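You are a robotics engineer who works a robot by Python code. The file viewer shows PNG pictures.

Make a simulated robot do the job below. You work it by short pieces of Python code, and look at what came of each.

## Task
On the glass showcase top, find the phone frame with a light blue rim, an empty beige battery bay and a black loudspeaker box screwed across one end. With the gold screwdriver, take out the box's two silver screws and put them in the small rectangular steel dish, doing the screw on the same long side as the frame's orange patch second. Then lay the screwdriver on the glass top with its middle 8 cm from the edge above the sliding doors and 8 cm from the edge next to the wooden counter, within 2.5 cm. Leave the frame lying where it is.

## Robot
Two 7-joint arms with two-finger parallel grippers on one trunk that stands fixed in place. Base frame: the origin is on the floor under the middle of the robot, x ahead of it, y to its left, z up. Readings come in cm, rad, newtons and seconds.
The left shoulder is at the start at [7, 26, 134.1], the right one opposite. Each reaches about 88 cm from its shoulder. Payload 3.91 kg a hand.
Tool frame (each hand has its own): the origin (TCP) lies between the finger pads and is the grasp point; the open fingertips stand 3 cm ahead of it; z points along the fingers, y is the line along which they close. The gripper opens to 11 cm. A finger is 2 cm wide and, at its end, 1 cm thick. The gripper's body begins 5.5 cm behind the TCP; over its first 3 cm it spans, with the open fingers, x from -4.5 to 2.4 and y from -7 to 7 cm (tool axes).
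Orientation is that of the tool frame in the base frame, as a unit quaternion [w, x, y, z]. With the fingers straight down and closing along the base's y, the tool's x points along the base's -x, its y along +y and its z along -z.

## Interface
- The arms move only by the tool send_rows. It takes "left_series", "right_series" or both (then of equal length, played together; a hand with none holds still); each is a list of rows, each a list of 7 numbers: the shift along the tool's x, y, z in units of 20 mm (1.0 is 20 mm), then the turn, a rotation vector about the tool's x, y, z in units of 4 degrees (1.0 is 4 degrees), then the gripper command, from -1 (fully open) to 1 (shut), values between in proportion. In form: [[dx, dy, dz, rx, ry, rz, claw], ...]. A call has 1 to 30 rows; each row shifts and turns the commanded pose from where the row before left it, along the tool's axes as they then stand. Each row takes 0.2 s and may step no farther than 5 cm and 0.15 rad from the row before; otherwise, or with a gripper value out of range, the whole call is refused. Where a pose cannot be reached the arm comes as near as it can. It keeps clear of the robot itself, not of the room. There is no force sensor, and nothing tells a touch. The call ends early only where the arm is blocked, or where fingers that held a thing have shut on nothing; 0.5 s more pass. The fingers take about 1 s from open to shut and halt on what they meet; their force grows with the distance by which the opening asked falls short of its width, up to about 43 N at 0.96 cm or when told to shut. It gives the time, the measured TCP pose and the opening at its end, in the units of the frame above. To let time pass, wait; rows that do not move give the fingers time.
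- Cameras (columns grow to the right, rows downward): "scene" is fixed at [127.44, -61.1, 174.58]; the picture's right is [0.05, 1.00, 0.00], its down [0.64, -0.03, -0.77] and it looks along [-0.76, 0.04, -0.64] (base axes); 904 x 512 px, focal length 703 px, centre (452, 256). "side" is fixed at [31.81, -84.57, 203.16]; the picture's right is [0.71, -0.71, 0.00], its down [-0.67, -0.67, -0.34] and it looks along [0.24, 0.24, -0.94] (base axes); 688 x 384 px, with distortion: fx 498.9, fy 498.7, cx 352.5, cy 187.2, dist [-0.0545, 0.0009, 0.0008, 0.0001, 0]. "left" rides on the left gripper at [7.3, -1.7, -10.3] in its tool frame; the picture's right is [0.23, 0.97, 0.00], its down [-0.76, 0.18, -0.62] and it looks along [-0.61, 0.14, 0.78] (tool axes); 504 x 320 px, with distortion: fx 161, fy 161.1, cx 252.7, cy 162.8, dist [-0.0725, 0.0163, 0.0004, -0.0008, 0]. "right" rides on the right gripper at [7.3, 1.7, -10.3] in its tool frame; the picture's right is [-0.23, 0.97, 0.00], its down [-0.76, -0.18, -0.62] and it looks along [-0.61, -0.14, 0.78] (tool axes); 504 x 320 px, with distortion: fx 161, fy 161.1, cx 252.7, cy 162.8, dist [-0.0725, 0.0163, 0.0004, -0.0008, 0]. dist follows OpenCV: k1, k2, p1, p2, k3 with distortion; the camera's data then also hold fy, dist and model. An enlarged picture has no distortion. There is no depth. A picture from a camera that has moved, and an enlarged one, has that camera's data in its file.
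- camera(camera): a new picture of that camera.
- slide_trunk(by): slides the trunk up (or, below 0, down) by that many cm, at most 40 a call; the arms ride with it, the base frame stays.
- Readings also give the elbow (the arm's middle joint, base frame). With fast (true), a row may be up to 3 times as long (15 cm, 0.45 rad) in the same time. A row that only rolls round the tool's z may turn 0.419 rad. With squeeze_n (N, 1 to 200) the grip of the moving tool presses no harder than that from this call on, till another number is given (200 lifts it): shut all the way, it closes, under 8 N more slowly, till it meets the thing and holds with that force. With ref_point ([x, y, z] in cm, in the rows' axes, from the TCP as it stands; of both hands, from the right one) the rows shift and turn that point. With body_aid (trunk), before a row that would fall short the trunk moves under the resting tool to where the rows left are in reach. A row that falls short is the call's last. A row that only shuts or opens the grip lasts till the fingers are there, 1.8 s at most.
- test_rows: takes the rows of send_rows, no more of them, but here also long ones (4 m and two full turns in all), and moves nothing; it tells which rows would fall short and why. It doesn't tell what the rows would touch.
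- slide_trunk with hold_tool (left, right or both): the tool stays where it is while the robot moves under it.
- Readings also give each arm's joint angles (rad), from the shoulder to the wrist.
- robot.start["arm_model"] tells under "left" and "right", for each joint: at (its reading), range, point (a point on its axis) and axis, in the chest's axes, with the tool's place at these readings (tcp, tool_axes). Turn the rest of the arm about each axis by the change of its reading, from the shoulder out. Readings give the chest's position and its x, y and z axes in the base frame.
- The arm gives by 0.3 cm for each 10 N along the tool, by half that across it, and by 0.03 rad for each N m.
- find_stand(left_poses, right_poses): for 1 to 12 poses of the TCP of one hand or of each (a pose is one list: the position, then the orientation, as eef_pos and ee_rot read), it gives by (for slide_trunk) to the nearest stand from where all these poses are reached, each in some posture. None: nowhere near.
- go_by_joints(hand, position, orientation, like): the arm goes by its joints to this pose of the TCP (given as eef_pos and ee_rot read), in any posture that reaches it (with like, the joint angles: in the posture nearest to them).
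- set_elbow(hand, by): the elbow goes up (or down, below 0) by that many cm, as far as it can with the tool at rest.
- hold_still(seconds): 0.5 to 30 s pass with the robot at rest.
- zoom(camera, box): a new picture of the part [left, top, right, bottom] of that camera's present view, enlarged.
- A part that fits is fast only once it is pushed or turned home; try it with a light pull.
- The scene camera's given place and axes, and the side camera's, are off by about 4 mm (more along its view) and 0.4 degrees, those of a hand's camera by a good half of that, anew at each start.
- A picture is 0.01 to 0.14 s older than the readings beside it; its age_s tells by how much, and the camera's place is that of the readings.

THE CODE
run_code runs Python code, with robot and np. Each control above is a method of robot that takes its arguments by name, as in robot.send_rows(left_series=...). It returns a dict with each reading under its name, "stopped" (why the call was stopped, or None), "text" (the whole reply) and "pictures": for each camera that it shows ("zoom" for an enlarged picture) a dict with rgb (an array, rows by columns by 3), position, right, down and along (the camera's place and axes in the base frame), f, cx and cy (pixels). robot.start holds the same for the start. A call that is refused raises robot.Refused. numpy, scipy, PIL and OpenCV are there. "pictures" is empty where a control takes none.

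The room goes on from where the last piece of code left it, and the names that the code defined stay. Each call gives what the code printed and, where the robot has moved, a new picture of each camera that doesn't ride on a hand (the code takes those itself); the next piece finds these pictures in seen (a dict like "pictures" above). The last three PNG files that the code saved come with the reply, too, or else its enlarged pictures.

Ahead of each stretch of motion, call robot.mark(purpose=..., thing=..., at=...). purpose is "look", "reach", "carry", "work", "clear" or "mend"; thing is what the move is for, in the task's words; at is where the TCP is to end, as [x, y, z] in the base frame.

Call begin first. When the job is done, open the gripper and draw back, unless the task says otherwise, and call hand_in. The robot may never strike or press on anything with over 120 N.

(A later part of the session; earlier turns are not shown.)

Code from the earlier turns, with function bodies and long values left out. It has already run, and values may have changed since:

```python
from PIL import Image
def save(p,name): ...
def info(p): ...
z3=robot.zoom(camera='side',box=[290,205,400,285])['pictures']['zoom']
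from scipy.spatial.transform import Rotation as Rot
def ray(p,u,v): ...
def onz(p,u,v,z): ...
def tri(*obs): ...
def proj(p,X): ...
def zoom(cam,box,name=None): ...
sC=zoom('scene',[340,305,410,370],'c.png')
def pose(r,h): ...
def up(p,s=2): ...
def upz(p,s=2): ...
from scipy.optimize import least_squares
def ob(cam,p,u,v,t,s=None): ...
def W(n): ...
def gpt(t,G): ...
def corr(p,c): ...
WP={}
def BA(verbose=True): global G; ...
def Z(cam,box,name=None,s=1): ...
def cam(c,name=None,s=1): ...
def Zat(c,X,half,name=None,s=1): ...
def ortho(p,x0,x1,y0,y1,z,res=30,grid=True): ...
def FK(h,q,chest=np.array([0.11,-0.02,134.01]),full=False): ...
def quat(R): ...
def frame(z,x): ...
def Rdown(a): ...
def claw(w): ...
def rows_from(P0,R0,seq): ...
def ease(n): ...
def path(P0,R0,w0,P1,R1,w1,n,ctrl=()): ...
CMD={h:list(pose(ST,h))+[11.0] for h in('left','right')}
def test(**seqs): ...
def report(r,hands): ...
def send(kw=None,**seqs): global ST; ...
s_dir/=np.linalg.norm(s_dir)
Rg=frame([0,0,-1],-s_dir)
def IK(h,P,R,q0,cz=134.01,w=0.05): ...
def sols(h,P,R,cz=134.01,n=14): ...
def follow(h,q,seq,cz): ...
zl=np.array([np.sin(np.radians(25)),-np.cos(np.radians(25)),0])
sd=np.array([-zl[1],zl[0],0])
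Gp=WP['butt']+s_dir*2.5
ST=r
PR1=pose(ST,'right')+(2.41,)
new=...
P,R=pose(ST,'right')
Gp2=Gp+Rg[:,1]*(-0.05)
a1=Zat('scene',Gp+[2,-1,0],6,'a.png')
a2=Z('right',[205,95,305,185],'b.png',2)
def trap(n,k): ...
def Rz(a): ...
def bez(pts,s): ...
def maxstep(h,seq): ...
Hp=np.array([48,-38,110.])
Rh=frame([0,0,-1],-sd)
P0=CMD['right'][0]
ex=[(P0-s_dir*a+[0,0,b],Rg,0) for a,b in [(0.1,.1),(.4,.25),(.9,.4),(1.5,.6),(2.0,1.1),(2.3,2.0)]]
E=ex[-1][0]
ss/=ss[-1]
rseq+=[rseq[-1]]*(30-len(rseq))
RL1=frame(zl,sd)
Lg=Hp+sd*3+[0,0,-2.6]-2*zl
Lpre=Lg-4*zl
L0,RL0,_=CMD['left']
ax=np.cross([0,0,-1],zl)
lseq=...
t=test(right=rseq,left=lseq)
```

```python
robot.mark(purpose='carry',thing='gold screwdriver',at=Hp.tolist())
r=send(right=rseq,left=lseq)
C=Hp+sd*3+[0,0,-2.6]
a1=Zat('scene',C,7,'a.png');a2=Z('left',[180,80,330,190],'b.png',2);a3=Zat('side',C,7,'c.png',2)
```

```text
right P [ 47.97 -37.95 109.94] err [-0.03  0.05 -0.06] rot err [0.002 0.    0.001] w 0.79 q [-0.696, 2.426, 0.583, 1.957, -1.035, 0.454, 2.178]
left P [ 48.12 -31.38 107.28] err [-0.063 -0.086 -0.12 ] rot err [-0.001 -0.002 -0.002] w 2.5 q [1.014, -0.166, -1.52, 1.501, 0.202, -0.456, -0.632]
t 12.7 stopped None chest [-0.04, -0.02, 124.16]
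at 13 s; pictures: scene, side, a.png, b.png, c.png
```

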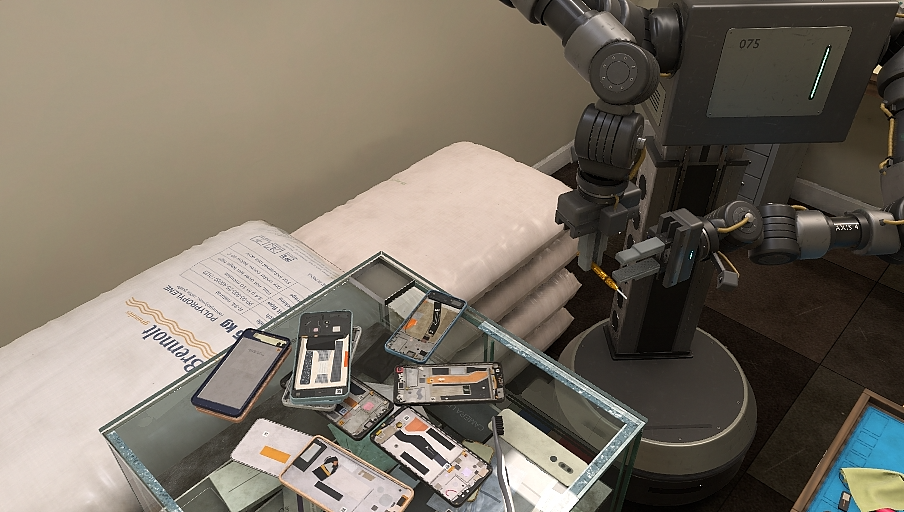

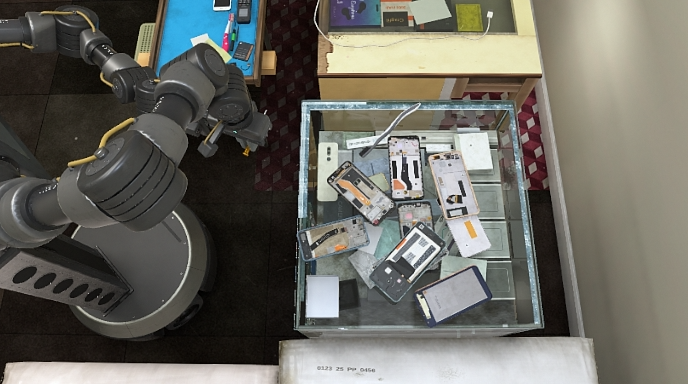

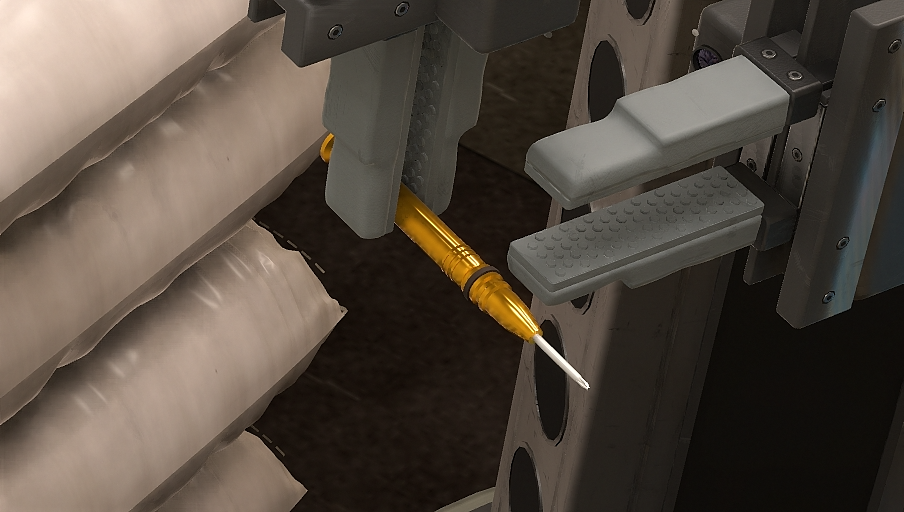

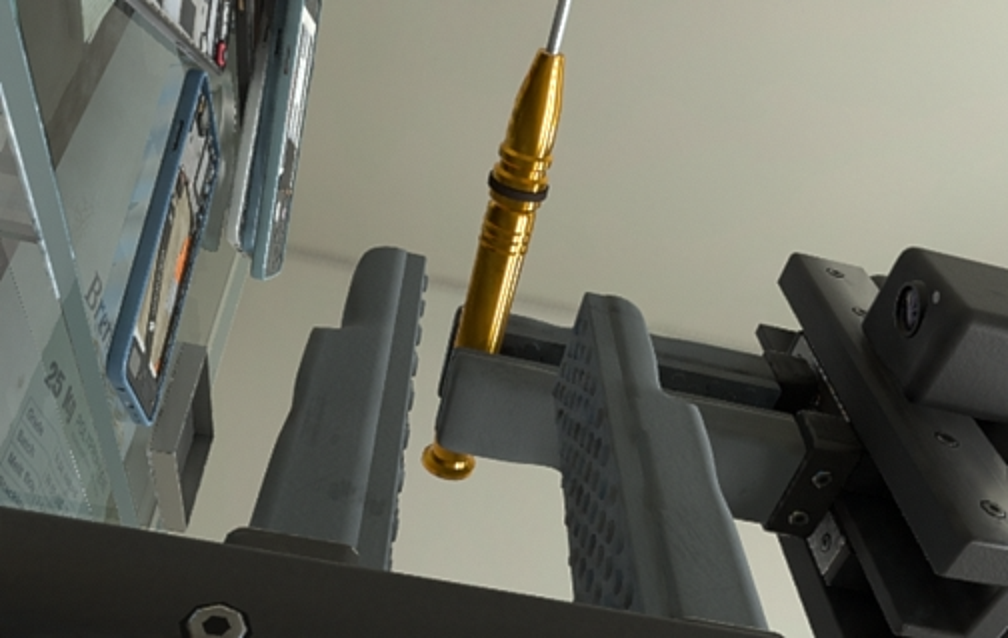

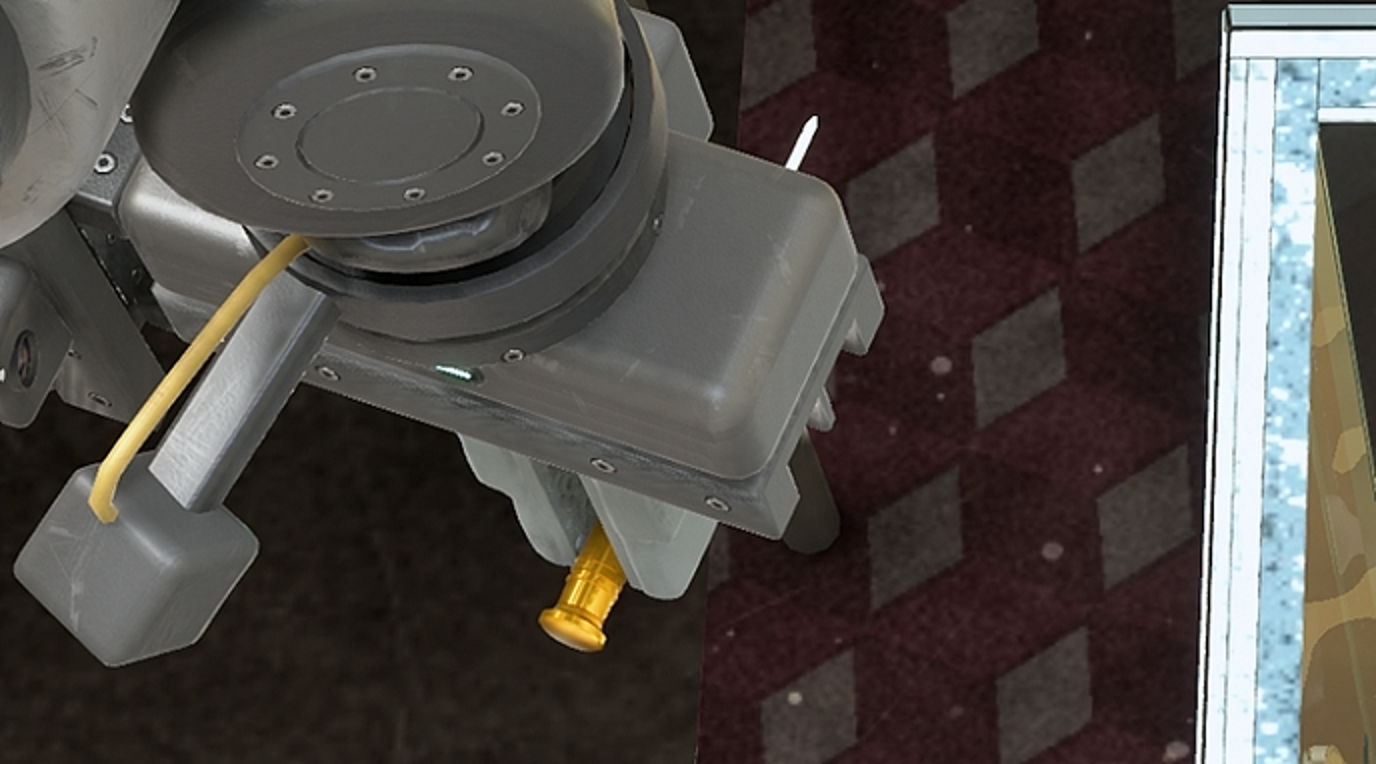

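```python
PR2=pose(ST,'right')+(.79,);PL2=pose(ST,'left')+(2.5,)
tip=tri((a1,589,388),(a3,815,116));butt=tri((a3,571,633),(a2,448,463));nose=tri((a1,536,337),(a2,551,54))
for X,e in (tip,nose,butt):print(X,e,'R',PR2[1].T@(X-PR2[0]),'L',PL2[1].T@(X-PL2[0]))
print(np.linalg.norm(tip[0]-butt[0]),np.linalg.norm(tip[0]-nose[0]))
new=[('scene',a1,335,32,('bolt',PR2,-1,1)),('scene',a1,402,9,('bolt',PR2,-1,-1)),('scene',a1,335,32,('bolt',PR2,-1,-2)),('scene',a1,895,46,('bolt',PL2,1,2)),('scene',a1,879,105,('bolt',PL2,1,1)),('scene',a1,843,243,('bolt',PL2,1,-1)),('scene',a1,829,297,('bolt',PL2,1,-2)),
('side',a3,717,504,('bolt',PR2,1,-2)),('side',a3,604,465,('bolt',PR2,1,-1)),('side',a3,328,373,('bolt',PR2,1,1)),('scene',a1,769,54,('fb',PL2,-1,1)),('scene',a1,796,76,('fb',PL2,1,1))]
for c,p,u,v,t in new[1:]:print(c,t[0],t[2:],proj(p,gpt(t,G))-[u,v])
b1=Zat('left',tip[0],1.2,'a.png',2);b2=Zat('scene',tip[0],1.2,'b.png')
```

```text
[ 56.072 -34.182 107.408] [0.012004478112659402, 0.012004478112654973] R [-8.934 -0.025  2.536] L [6.032 0.112 5.89 ]
[ 53.911 -35.123 107.372] [0.07529959866312595, 0.07529959866314108] R [-6.578  0.038  2.571] L [3.676 0.078 5.834]
[ 45.845 -38.957 107.474] [0.0011188463337140277, 0.0011188463337277598] R [ 2.352 -0.016  2.464] L [-5.254  0.19   5.914]
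11.28698821652809 2.357315208437417
scene bolt (-1, -1) [0.335 2.521]
scene bolt (-1, -2) [0.919 2.325]
scene bolt (1, 2) [-9.67  -1.038]
scene bolt (1, 1) [-9.436 -1.   ]
scene bolt (1, -1) [-10.15   -1.513]
scene bolt (1, -2) [-10.612  -1.354]
side bolt (1, -2) [ 2.593 -1.28 ]
side bolt (1, -1) [ 1.479 -0.364]
side bolt (1, 1) [ 2.283 -0.205]
scene fb (-1, 1) [-4.834 -3.297]
scene fb (1, 1) [-5.908 -3.655]
at 13 s; pictures: a.png, b.png
```

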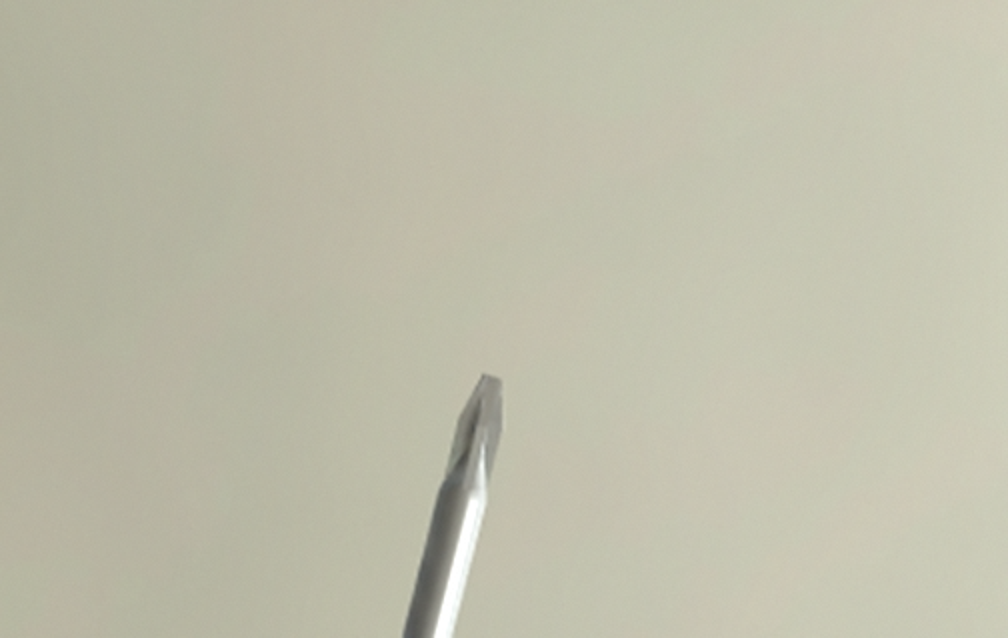

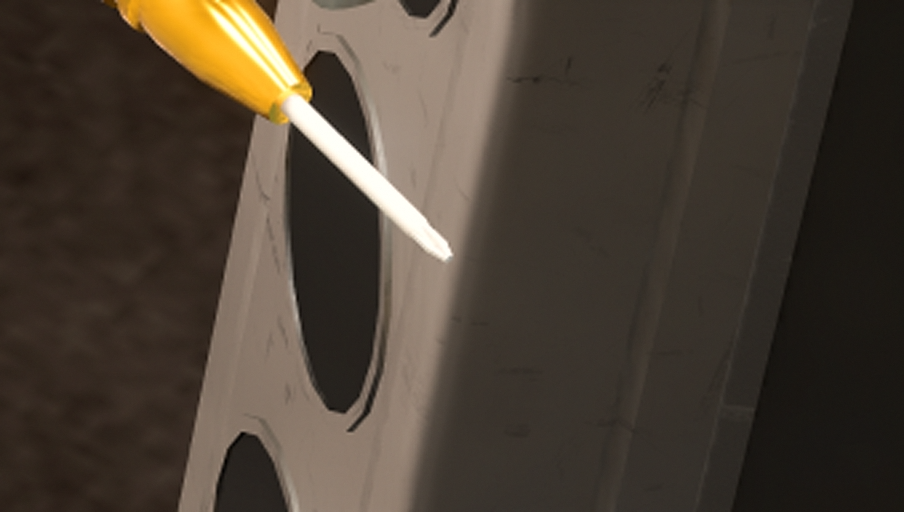

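```python
for c,p,u,v,t in new[1:3]+new[7:10]:ob(c,p['raw'],u,v,t,6e-4)
Lg=Lg+sd*0.2
robot.mark(purpose='reach',thing='gold screwdriver',at=Lg.tolist())
r=send(left=path(*CMD['left'],Lg,RL1,2.6,5)+[(Lg,RL1,0)])
print(r['text'])
a1=Zat('scene',C,7,'a.png');a2=Z('left',[180,60,330,190],'b.png',2)
```

```text
left P [ 50.08 -34.84 107.38] err [ 0.025 -0.005 -0.02 ] rot err [-0.001 -0.003 -0.003] w 0.93 q [1.033, -0.265, -1.497, 1.311, 0.171, -0.368, -0.606]
t 14.6 stopped None chest [-0.04, -0.01, 124.16]
time: 14.6
left_eef_pos: [50.08, -34.84, 107.38]
left_ee_rot: [0.691, 0.69, 0.151, 0.153]
left_grip_width: 0.93
left_joint angles: [1.033, -0.265, -1.497, 1.311, 0.171, -0.368, -0.606]
left_elbow: [37.9, 13.21, 105.74]
right_eef_pos: [47.9, -38.08, 110.06]
right_ee_rot: [0.0, -0.217, 0.976, -0.001]
right_grip_width: 0.79
right_joint angles: [-0.696, 2.428, 0.583, 1.958, -1.037, 0.454, 2.18]
right_elbow: [28.03, -49.33, 145.52]
left joints allow a turn about the tool's z of: [3.142, -0.698]
trunk travel left (down, up): [-75.1, 18.9]
chest position: [-0.04, -0.01, 124.16]
chest axes: [[1.0, 0.0, -0.0002], [0.0, 1.0, 0.0003], [0.0002, -0.0003, 1.0]]
at 15 s; pictures: scene, side, a.png, b.png
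```

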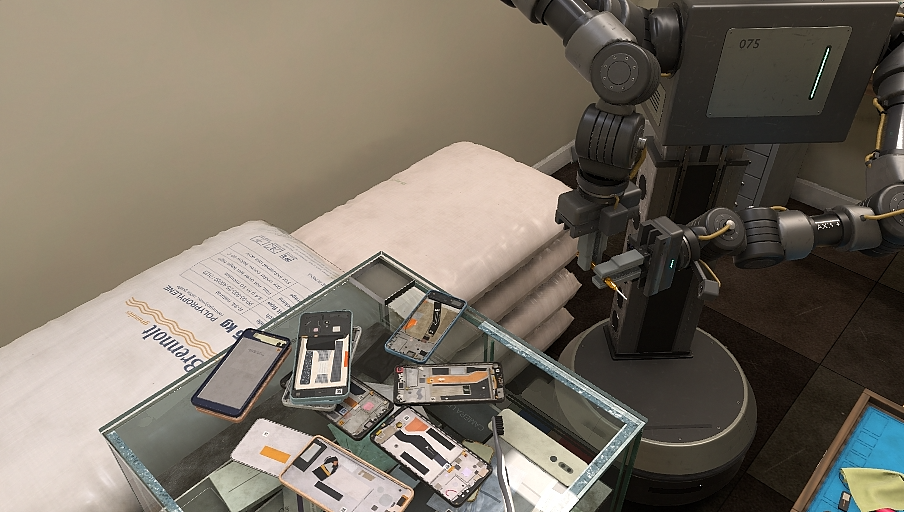

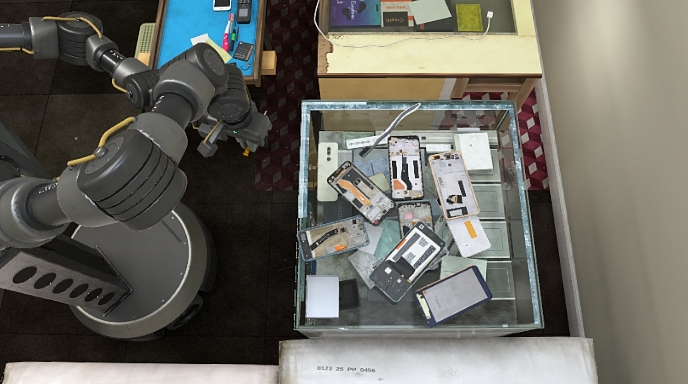

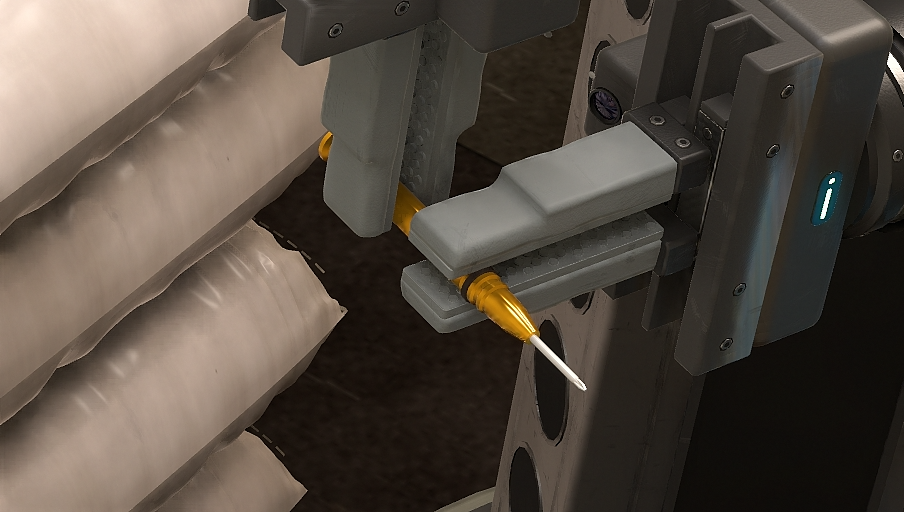

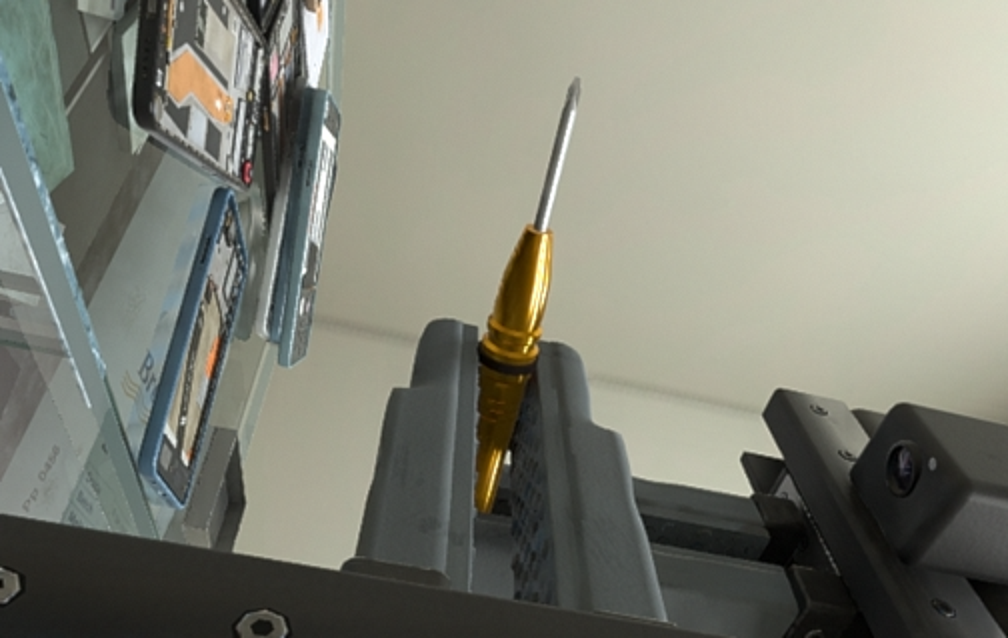

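```python
RL2=frame(zl,[0,0,-1]);C=Lg+2*zl
Rtop=C+[0,0,9.2]
P0=CMD['right'][0]
rseq=[(P0,Rh,2.6)]+path(P0,Rh,2.6,Rtop,Rh,2.6,9,ctrl=[P0+[0,0,8]])
lseq=[(Lg,RL1,0)]*5+[(Lg,RL1@Rz(-np.pi/2*s),0) for s in trap(13,2)]
print(Rot.from_matrix(lseq[-1][1]@RL2.T).as_rotvec())
if np.linalg.norm(Rot.from_matrix(lseq[-1][1]@RL2.T).as_rotvec())>.1: lseq=[(Lg,RL1,0)]*5+[(Lg,RL1@Rz(np.pi/2*s),0) for s in trap(13,2)]
rseq+=[rseq[-1]]*(len(lseq)-len(rseq))
print([round(a[0][2]-3-(b[0]+b[1]@[-5.6,0,2])[2],1) for a,b in zip(rseq,lseq)])
t=test(right=rseq,left=lseq);print(t)
if 'every row' in t:
    robot.mark(purpose='reach',thing='gold screwdriver',at=(C+[0,0,4.3]).tolist())
    r=send(right=rseq,left=lseq)
    a1=Zat('scene',C+[0,0,3],8,'a.png');a2=Z('left',[180,60,330,190],'b.png',2);a3=Z('right',[205,75,305,185],'c.png',2)
```

```text
[ 0. -0.  0.]
[np.float64(-0.4), np.float64(0.3), np.float64(1.7), np.float64(3.2), np.float64(4.7), np.float64(5.4), np.float64(5.5), np.float64(4.8), np.float64(4.0), np.float64(3.2), np.float64(2.5), np.float64(2.0), np.float64(1.5), np.float64(1.1), np.float64(0.8), np.float64(0.7), np.float64(0.6), np.float64(0.6)]
every row is in reach
right P [ 50.89 -36.74 116.55] err [-0.01  -0.092 -0.05 ] rot err [-0.002 -0.     0.001] w 2.59 q [-0.66, 2.515, 0.665, 1.78, -1.159, 0.623, 2.086]
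left P [ 50.09 -34.91 107.32] err [ 0.035 -0.075 -0.08 ] rot err [-0.007 -0.001  0.   ] w 0.93 q [0.853, -0.304, -1.253, 1.311, 0.028, -0.347, 0.705]
t 19.1 stopped None chest [-0.03, -0.01, 124.12]
at 19 s; pictures: scene, side, a.png, b.png, c.png
```

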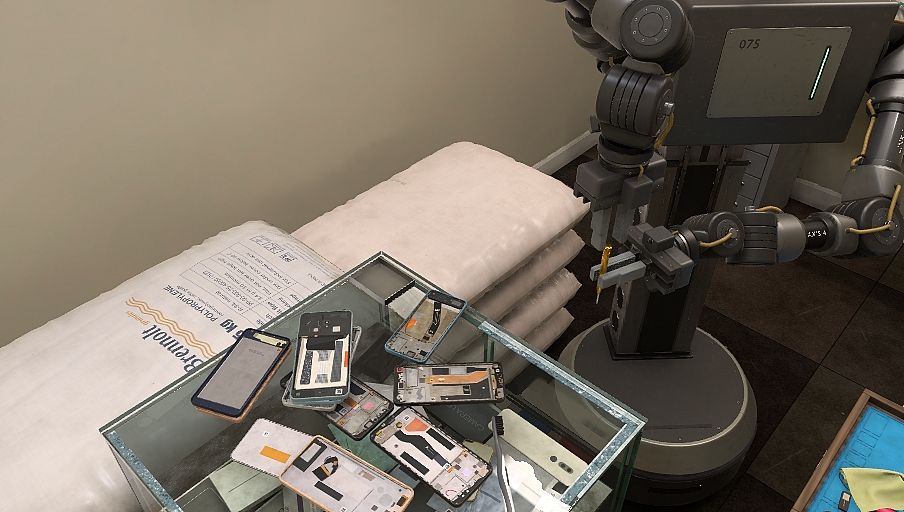

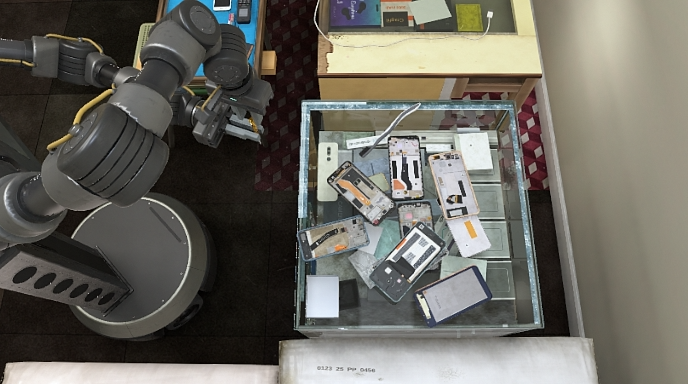

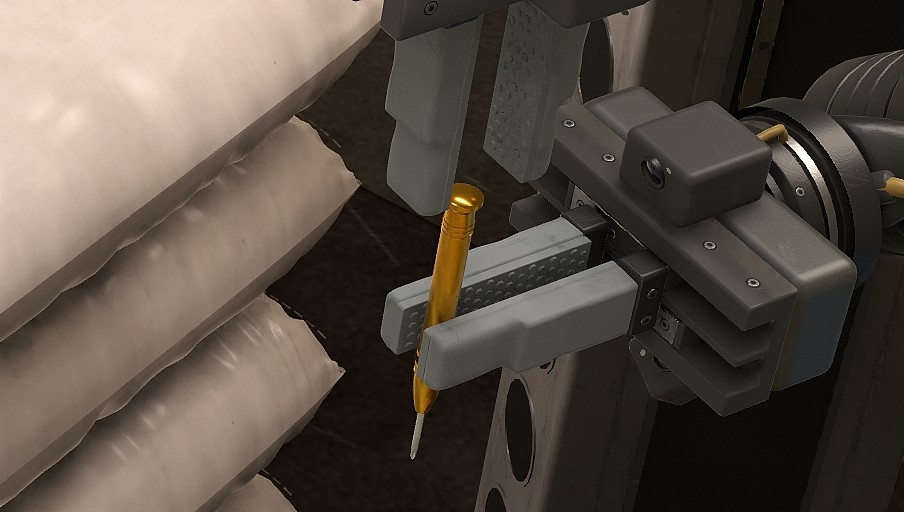

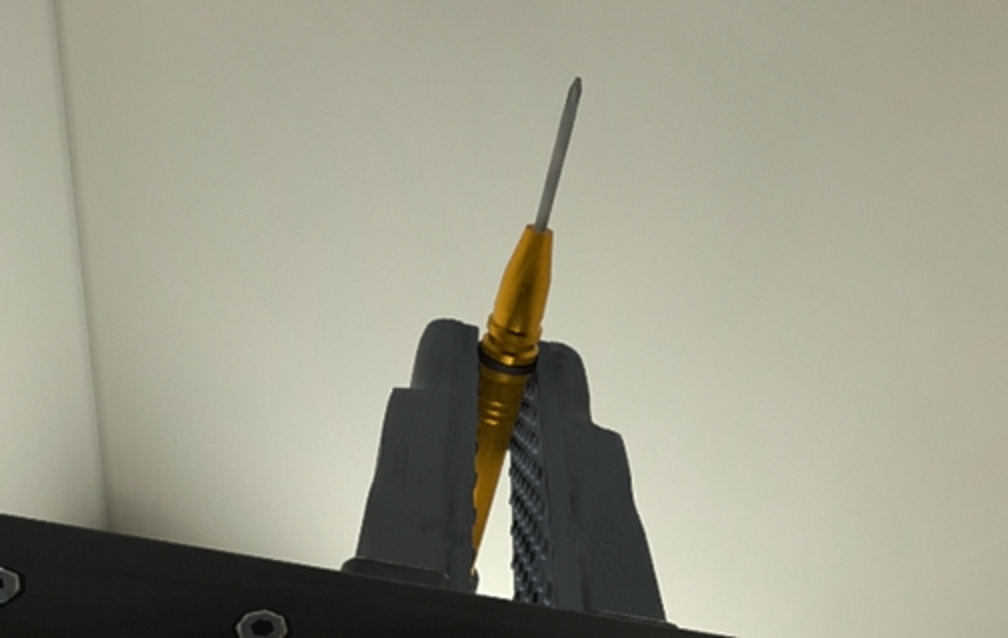

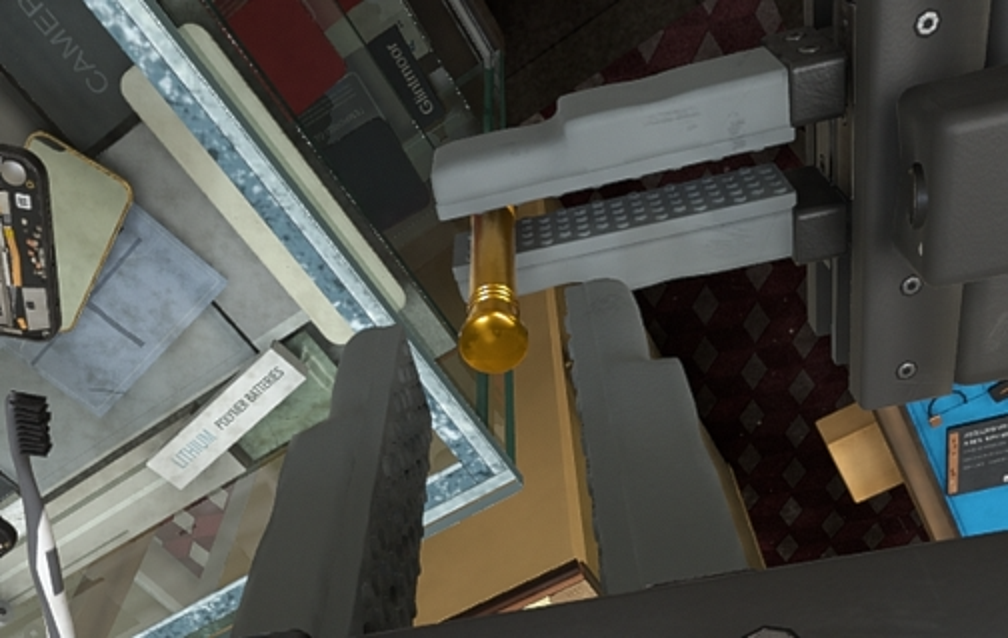

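```python
PR3=pose(ST,'right')+(2.59,);PL3=pose(ST,'left')+(.93,)
tip=tri((a1,413,459),(a2,577,77));butt=tri((a1,467,195),(a3,493,343));nose=tri((a1,421,412),(a2,540,231))
for X,e in (tip,nose,butt):print(X,np.round(e,3),'R',PR3[1].T@(X-PR3[0]),'Rcmd',CMD['right'][1].T@(X-CMD['right'][0]),'L',PL3[1].T@(X-PL3[0]))
print(PR3[1].T@(a3['raw']['position']-PR3[0]),PL3[1].T@(a2['raw']['position']-PL3[0]))
print(proj(a1,gpt(('bolt',PR3,-1,-2),G)),(431,8))
for k,uv,uv3 in zip((2,1,-1,-2),[(569,123),(609,157.5),(710,245),(753,283)],[None,(927,22),(910,286),(906,370)]):
    for kk in(k,-k):print(kk,proj(a1,gpt(('bolt',PL3,-1,kk),G))-uv,None if uv3 is None else proj(a3,gpt(('bolt',PL3,-1,kk),G))-uv3)
b1=Zat('side',C+[0,0,2],6,'a.png',2)
r=robot.camera(camera='right');print(r['text'])
```

```text
[ 50.943 -36.816 101.878] [0.153 0.153] R [-0.022 -0.062 14.672] Rcmd [ 0.032 -0.171 14.722] L [ 5.456 -0.019  2.052]
[ 51.068 -36.862 104.15 ] [0.179 0.179] R [-0.115 -0.162 12.4  ] Rcmd [-0.062 -0.265 12.45 ] L [3.184 0.069 2.161]
[ 50.936 -36.568 112.871] [0.031 0.031] R [-0.116  0.143  3.679] Rcmd [-0.066  0.057  3.729] L [-5.538  0.052  1.897]
[  7.215   1.818 -10.29 ] [  7.266  -1.757 -10.343]
[426.01    9.331] (431, 8)
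2 [180.013 161.675] None
-2 [-4.475  1.431] None
1 [96.411 89.303] [-25.156 271.218]
-1 [-4.76   1.426] [-9.809  8.133]
-1 [-105.76   -86.074] [   7.191 -255.867]
1 [-4.589  1.803] [-8.156  7.218]
-2 [-188.475 -158.569] [  19.37  -480.071]
2 [-3.987  1.675] [-9.114  8.222]
taken
at 19 s; pictures: a.png
```

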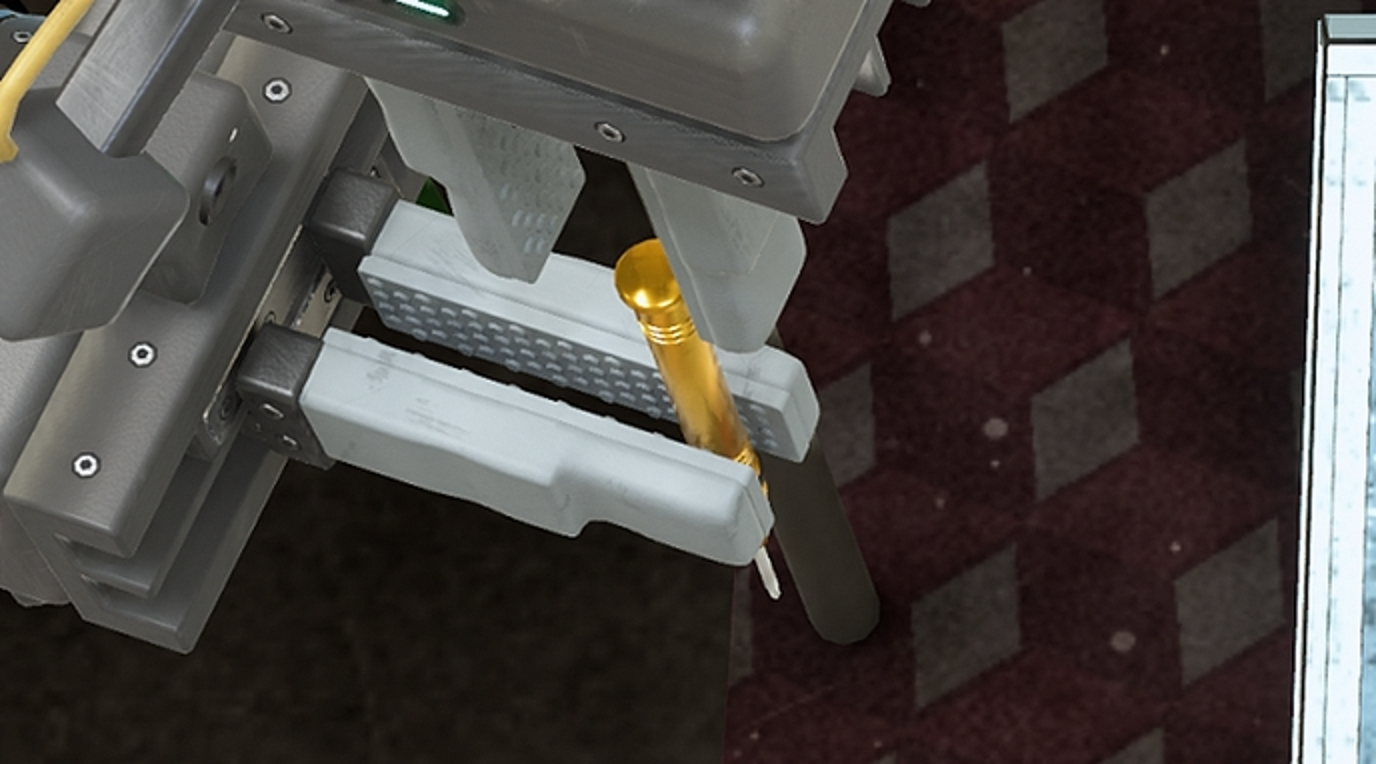

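```python
def mount(h):
    s=1 if h=='right' else -1
    al=np.array([-.6072,-.1415*s,.7818]);al/=np.linalg.norm(al);ri=np.array([-.227*s,.9739,0]);ri-=al*(ri@al);ri/=np.linalg.norm(ri)
    return np.array([7.3,1.7*s,-10.3]),np.column_stack([ri,np.cross(al,ri),al])
def cpose(h,p=None):
    if p is None:p=robot.camera(camera=h)['pictures'][h]
    p=p.get('raw',p);t,M=mount(h);Cm=np.column_stack([p['right'],p['down'],p['along']]);U,_,Vt=np.linalg.svd(Cm);R=U@Vt@M.T
    return p['position']-R@t,R
cR=cpose('right')+(2.6,);cL=cpose('left')+(.93,)
for h,c in(('right',cR),('left',cL)):print(h,c[0]-CMD[h][0],Rot.from_matrix(c[1]@CMD[h][1].T).as_rotvec())
for nm,PR,PL in(('reading',PR3,PL3),('camera',cR,cL),('cmd',tuple(CMD['right']),tuple(CMD['left']))):
    print(nm,'scene R',proj(a1,gpt(('bolt',PR,-1,-2),G))-(431,8),'side R',[proj(b1,gpt(('bolt',PR,1,k),G))-uv for k,uv in((-2,(747,177)),(-1,(610,131)),(1,(277,22)))])
    print('    scene L',proj(a1,gpt(('bolt',PL,-1,-2),G))-(569,123),'side L',[proj(b1,gpt(('bolt',PL,-1,k),G))-uv for k,uv in((-2,(86,464)),(-1,(143,354)),(1,(277,89)))])
tip=tri((a1,413,459),(b1,778,599));butt=tri((a1,467,196),(b1,650,274))
for X,e in (tip,butt):print(X,np.round(e,3),'R',cR[1].T@(X-cR[0]),'L',cL[1].T@(X-cL[0]))
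```

```text
right [-0.003  0.056 -0.073] [-0.003  0.001  0.003]
left [-0.045 -0.072 -0.053] [-0.006 -0.001 -0.001]
reading scene R [-4.99   1.331] side R [array([7.282, 9.104]), array([ 6.057, 10.273]), array([ 5.973, 11.241])]
    scene L [-4.475  1.431] side L [array([10.924,  4.664]), array([10.217,  3.636]), array([10.157,  4.46 ])]
camera scene R [0.804 2.488] side R [array([1.587, 1.531]), array([0.358, 2.995]), array([0.248, 4.672])]
    scene L [-4.661 -0.676] side L [array([6.356, 6.71 ]), array([5.794, 5.622]), array([6.085, 6.295])]
cmd scene R [-2.033  0.229] side R [array([3.244, 3.743]), array([2.021, 4.621]), array([1.903, 4.876])]
    scene L [-2.404 -1.845] side L [array([4.952, 0.564]), array([ 4.252, -0.69 ]), array([ 4.228, -0.439])]
[ 50.824 -36.709 101.551] [0.024 0.024] R [ 0.082 -0.044 14.976] L [ 5.807 -0.011  1.943]
[ 50.99  -36.553 112.874] [0.006 0.006] R [-0.109  0.003  3.653] L [-5.516  0.184  1.938]
at 19 s; pictures: none, as the robot has not moved
```

```python
def onplane(p,u,v,P,n):
    o,d=ray(p,u,v);return o+d*((P-o)@n)/(d@n)
for uv in((577,77),(540,231),(508,358)):print(cL[1].T@(onplane(a2,*uv,cL[0]+cL[1][:,2]*1.94,cL[1][:,2])-cL[0]))
print(cR[1].T@(onz(a3,493,343,112.87)-cR[0]))
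axd=tip[0]-butt[0];axd/=np.linalg.norm(axd);axd=.7*axd+.3*np.array([0,0,-1.]);axd/=np.linalg.norm(axd)
Rax=frame(axd,-sd);Pax=tip[0]-axd*(5.81+1.2+3.0)
print(axd,Pax)
robot.mark(purpose='reach',thing='gold screwdriver',at=Pax.tolist())
r=send(right=path(*CMD['right'],Pax,Rax,2.0,6))
a1=Zat('scene',C+[0,0,3.5],8,'a.png');b1=Zat('side',C+[0,0,2],6,'b.png',2);a3=Z('right',[205,75,305,185],'c.png',2)
cR=cpose('right')+(2.0,);print(cR[0]-Pax,Rot.from_matrix(cR[1]@Rax.T).as_rotvec())
```

```text
[ 5.409 -0.091  1.94 ]
[ 3.163 -0.022  1.94 ]
[0.832 0.023 1.94 ]
[-0.034 -0.012  3.657]
[-0.01 -0.01 -1.  ] [ 50.927 -36.612 111.56 ]
right P [ 50.98 -36.68 111.63] err [ 0.053 -0.068  0.07 ] rot err [-0.003  0.001  0.001] w 1.99 q [-0.784, 2.468, 0.73, 1.817, -1.166, 0.504, 2.119]
t 20.7 stopped None chest [-0.06, -0.01, 124.1]
[-0.087 -0.114 -0.007] [-0.002  0.001  0.001]
at 21 s; pictures: scene, side, a.png, b.png, c.png
```

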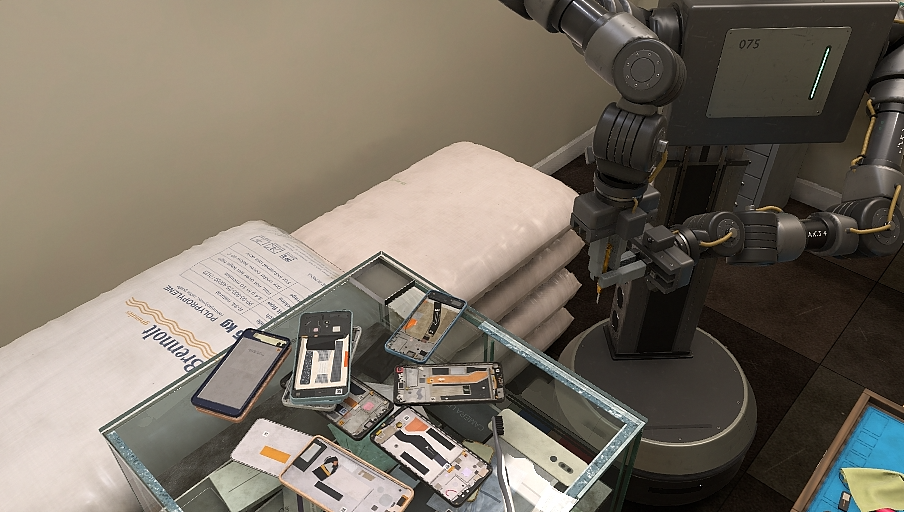

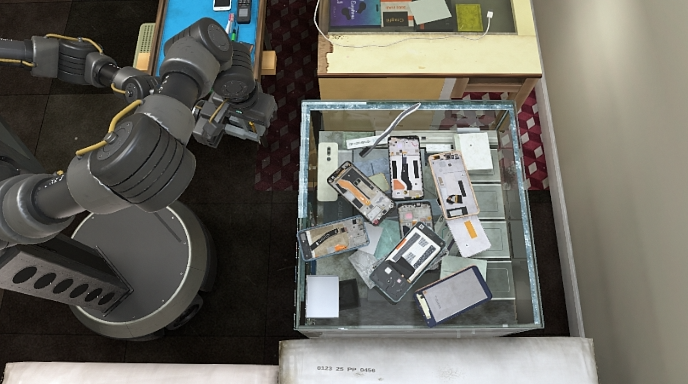

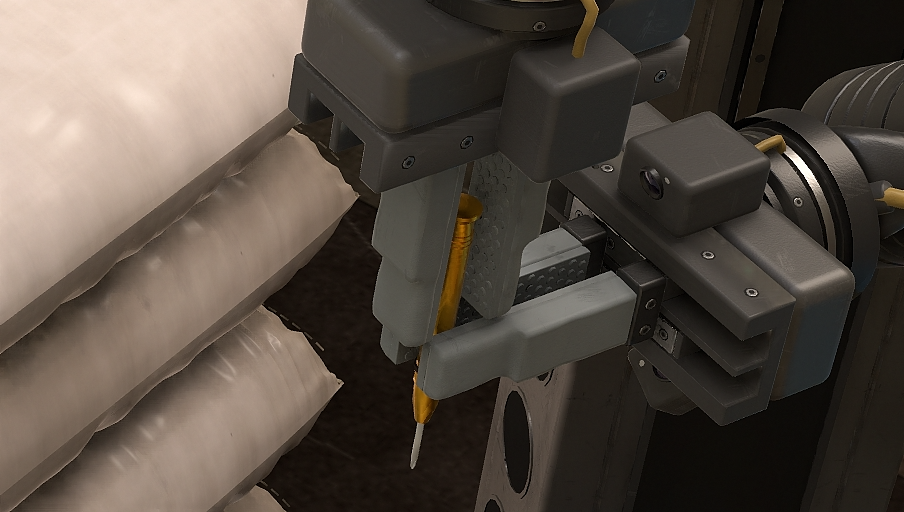

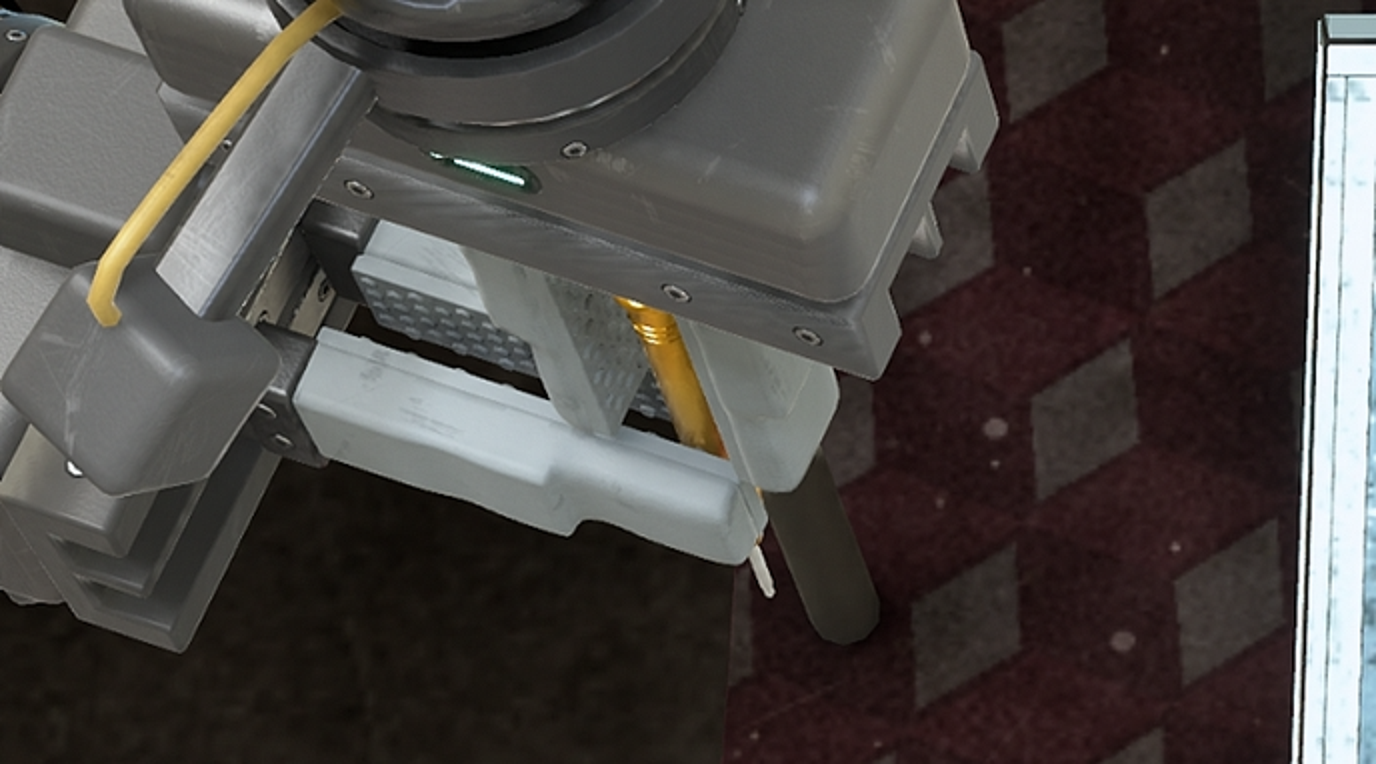

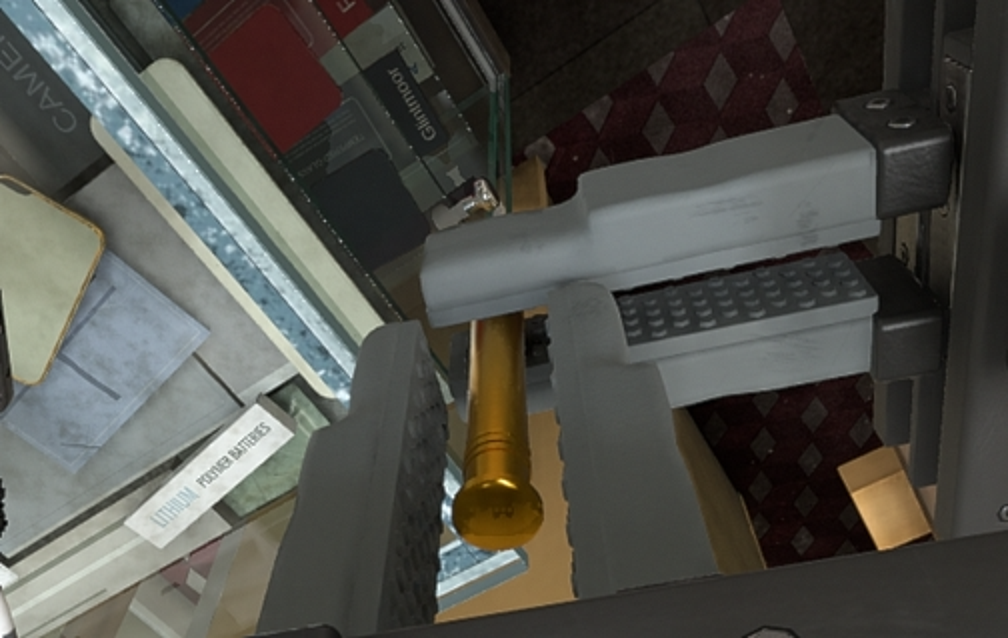

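```python
def fitpose(P,R,obs,sp=.15,sr=.002):
    def f(x):
        Q=(P+x[:3],Rot.from_rotvec(x[3:]).as_matrix()@R,0)
        return np.concatenate([(proj(p,gpt(('bolt',Q,a,k),G))-uv)/p['f']/2e-4 for p,a,k,uv in obs]+[x[:3]/sp,x[3:]/sr])
    s=least_squares(f,np.zeros(6));print('fit',s.x,'res',s.fun[:-6].round(1));return P+s.x[:3],Rot.from_rotvec(s.x[3:]).as_matrix()@R
Pt,Rt=fitpose(Pax,Rot.from_rotvec([-.0025,.001,.001]).as_matrix()@Rax,[(a1,-1,-2,(408,162)),(a1,-1,-1,(467,142)),(a1,-1,2,(660,76)),(b1,1,-2,(807.5,336.5)),(b1,1,-1,(676,293.5)),(b1,1,1,(358,189))])
tip=tri((a1,413,469),(b1,771,598));butt=tri((a1,466,205),(a3,498,519))
for X,e in (tip,butt):print(X,np.round(e,3),'R',Rt.T@(X-Pt))
print(cR[1].T@(onplane(a3,498,519,cR[0]-1.3*cR[1][:,2],cR[1][:,2])-cR[0]))
```

```text
fit [-0.052  0.026  0.096  0.001  0.    -0.001] res [ 0.7 -0.1 -0.6  0.1 -0.8  0.3 -0.4 -0.5 -0.4 -0.4  0.4  0.4]
[ 50.751 -36.619 101.558] [0.02 0.02] R [-0.026  0.076 10.099]
[ 50.839 -36.573 112.878] [0.097 0.097] R [ 0.045  0.021 -1.221]
[ 0.004  0.052 -1.3  ]
at 21 s; pictures: none, as the robot has not moved
```

```python
r=send(right=[(Pax,Rax,0)])
a1=Zat('scene',C+[0,0,3.5],8,'a.png');a3=Z('right',[205,75,305,185],'c.png',2);a2=Z('left',[180,60,330,190],'b.png',2)
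```

```text
right P [ 51.02 -36.7  111.6 ] err [ 0.093 -0.088  0.04 ] rot err [-0.003  0.001  0.001] w 0.96 q [-0.784, 2.468, 0.728, 1.817, -1.166, 0.504, 2.119]
t 21.7 stopped None chest [-0.04, -0.01, 124.1]
at 22 s; pictures: scene, side, a.png, c.png, b.png
```

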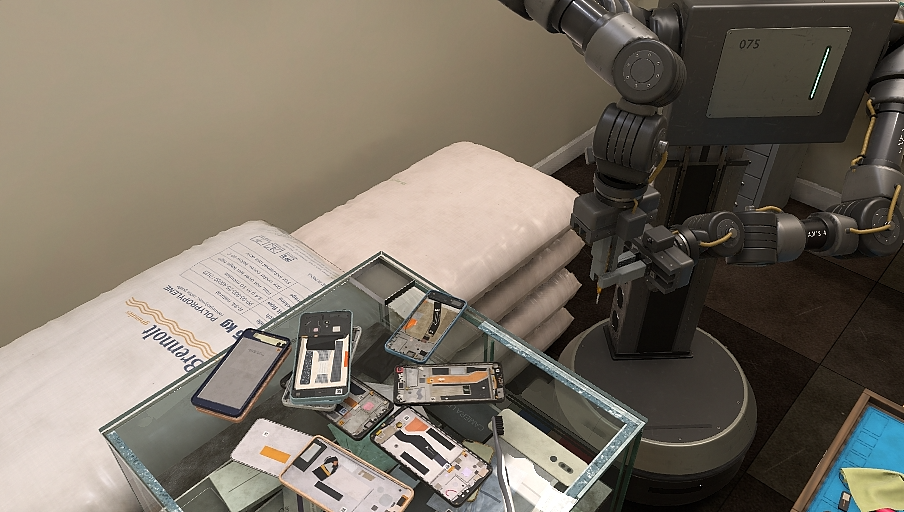

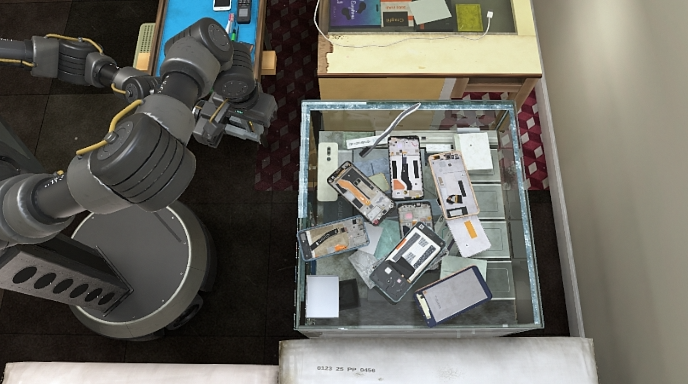

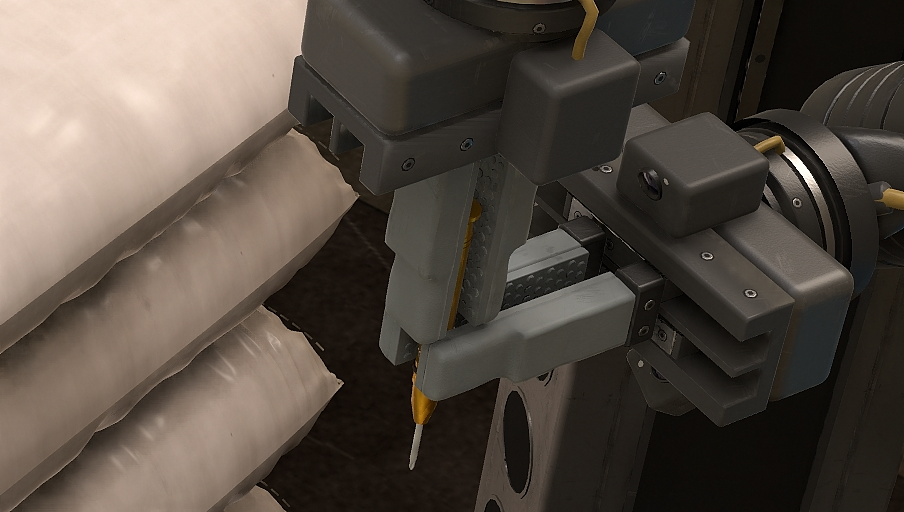

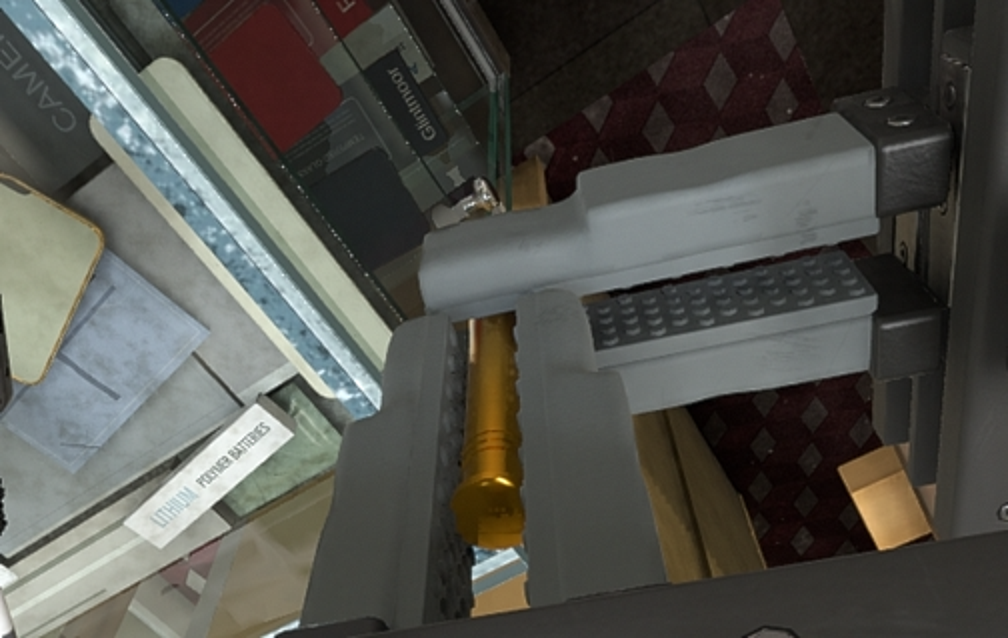

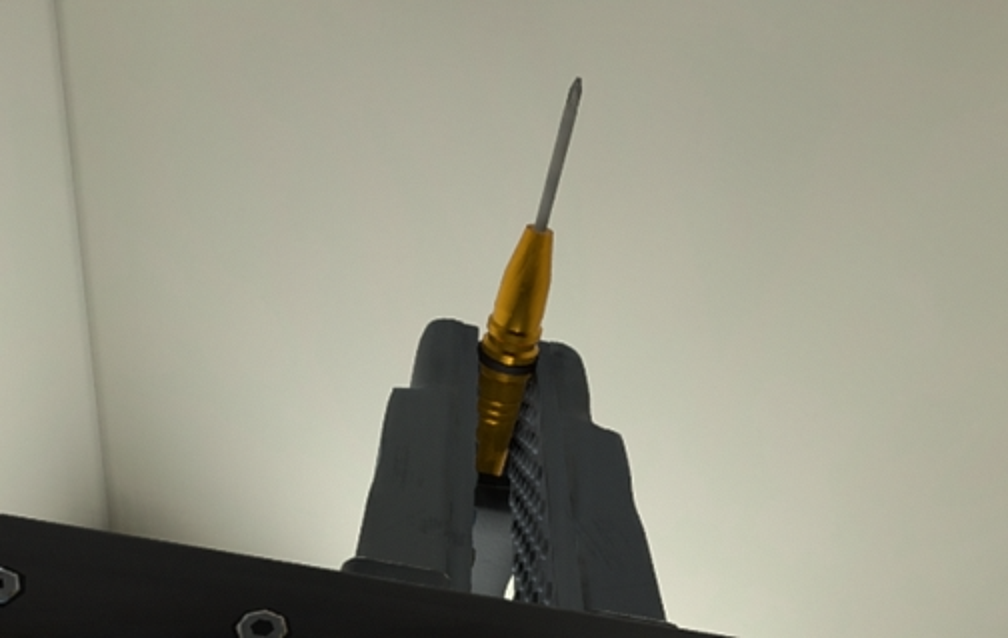

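```python
tp=onplane(a2,575,90,cL[0]+cL[1][:,2]*1.94,cL[1][:,2])
b1=Zat('left',tp,.5,'a.png',2)
ims=[]
for n in 'AB':
    z=Zat('scene',WP[n],.6);X=WP[n]
    z2=Zat('side',WP[n],.6)
    ims.append(np.hstack([ortho(p,X[0]-.3,X[0]+.3,X[1]-.3,X[1]+.3,X[2],700,False)[:419,:419] for p in (z,z2)]))
Image.fromarray(np.vstack(ims)).save('b.png')
b3=Zat('scene',tip[0]+[0,0,.2],.6,'c.png')
```

```text
at 22 s; pictures: a.png, b.png, c.png
```

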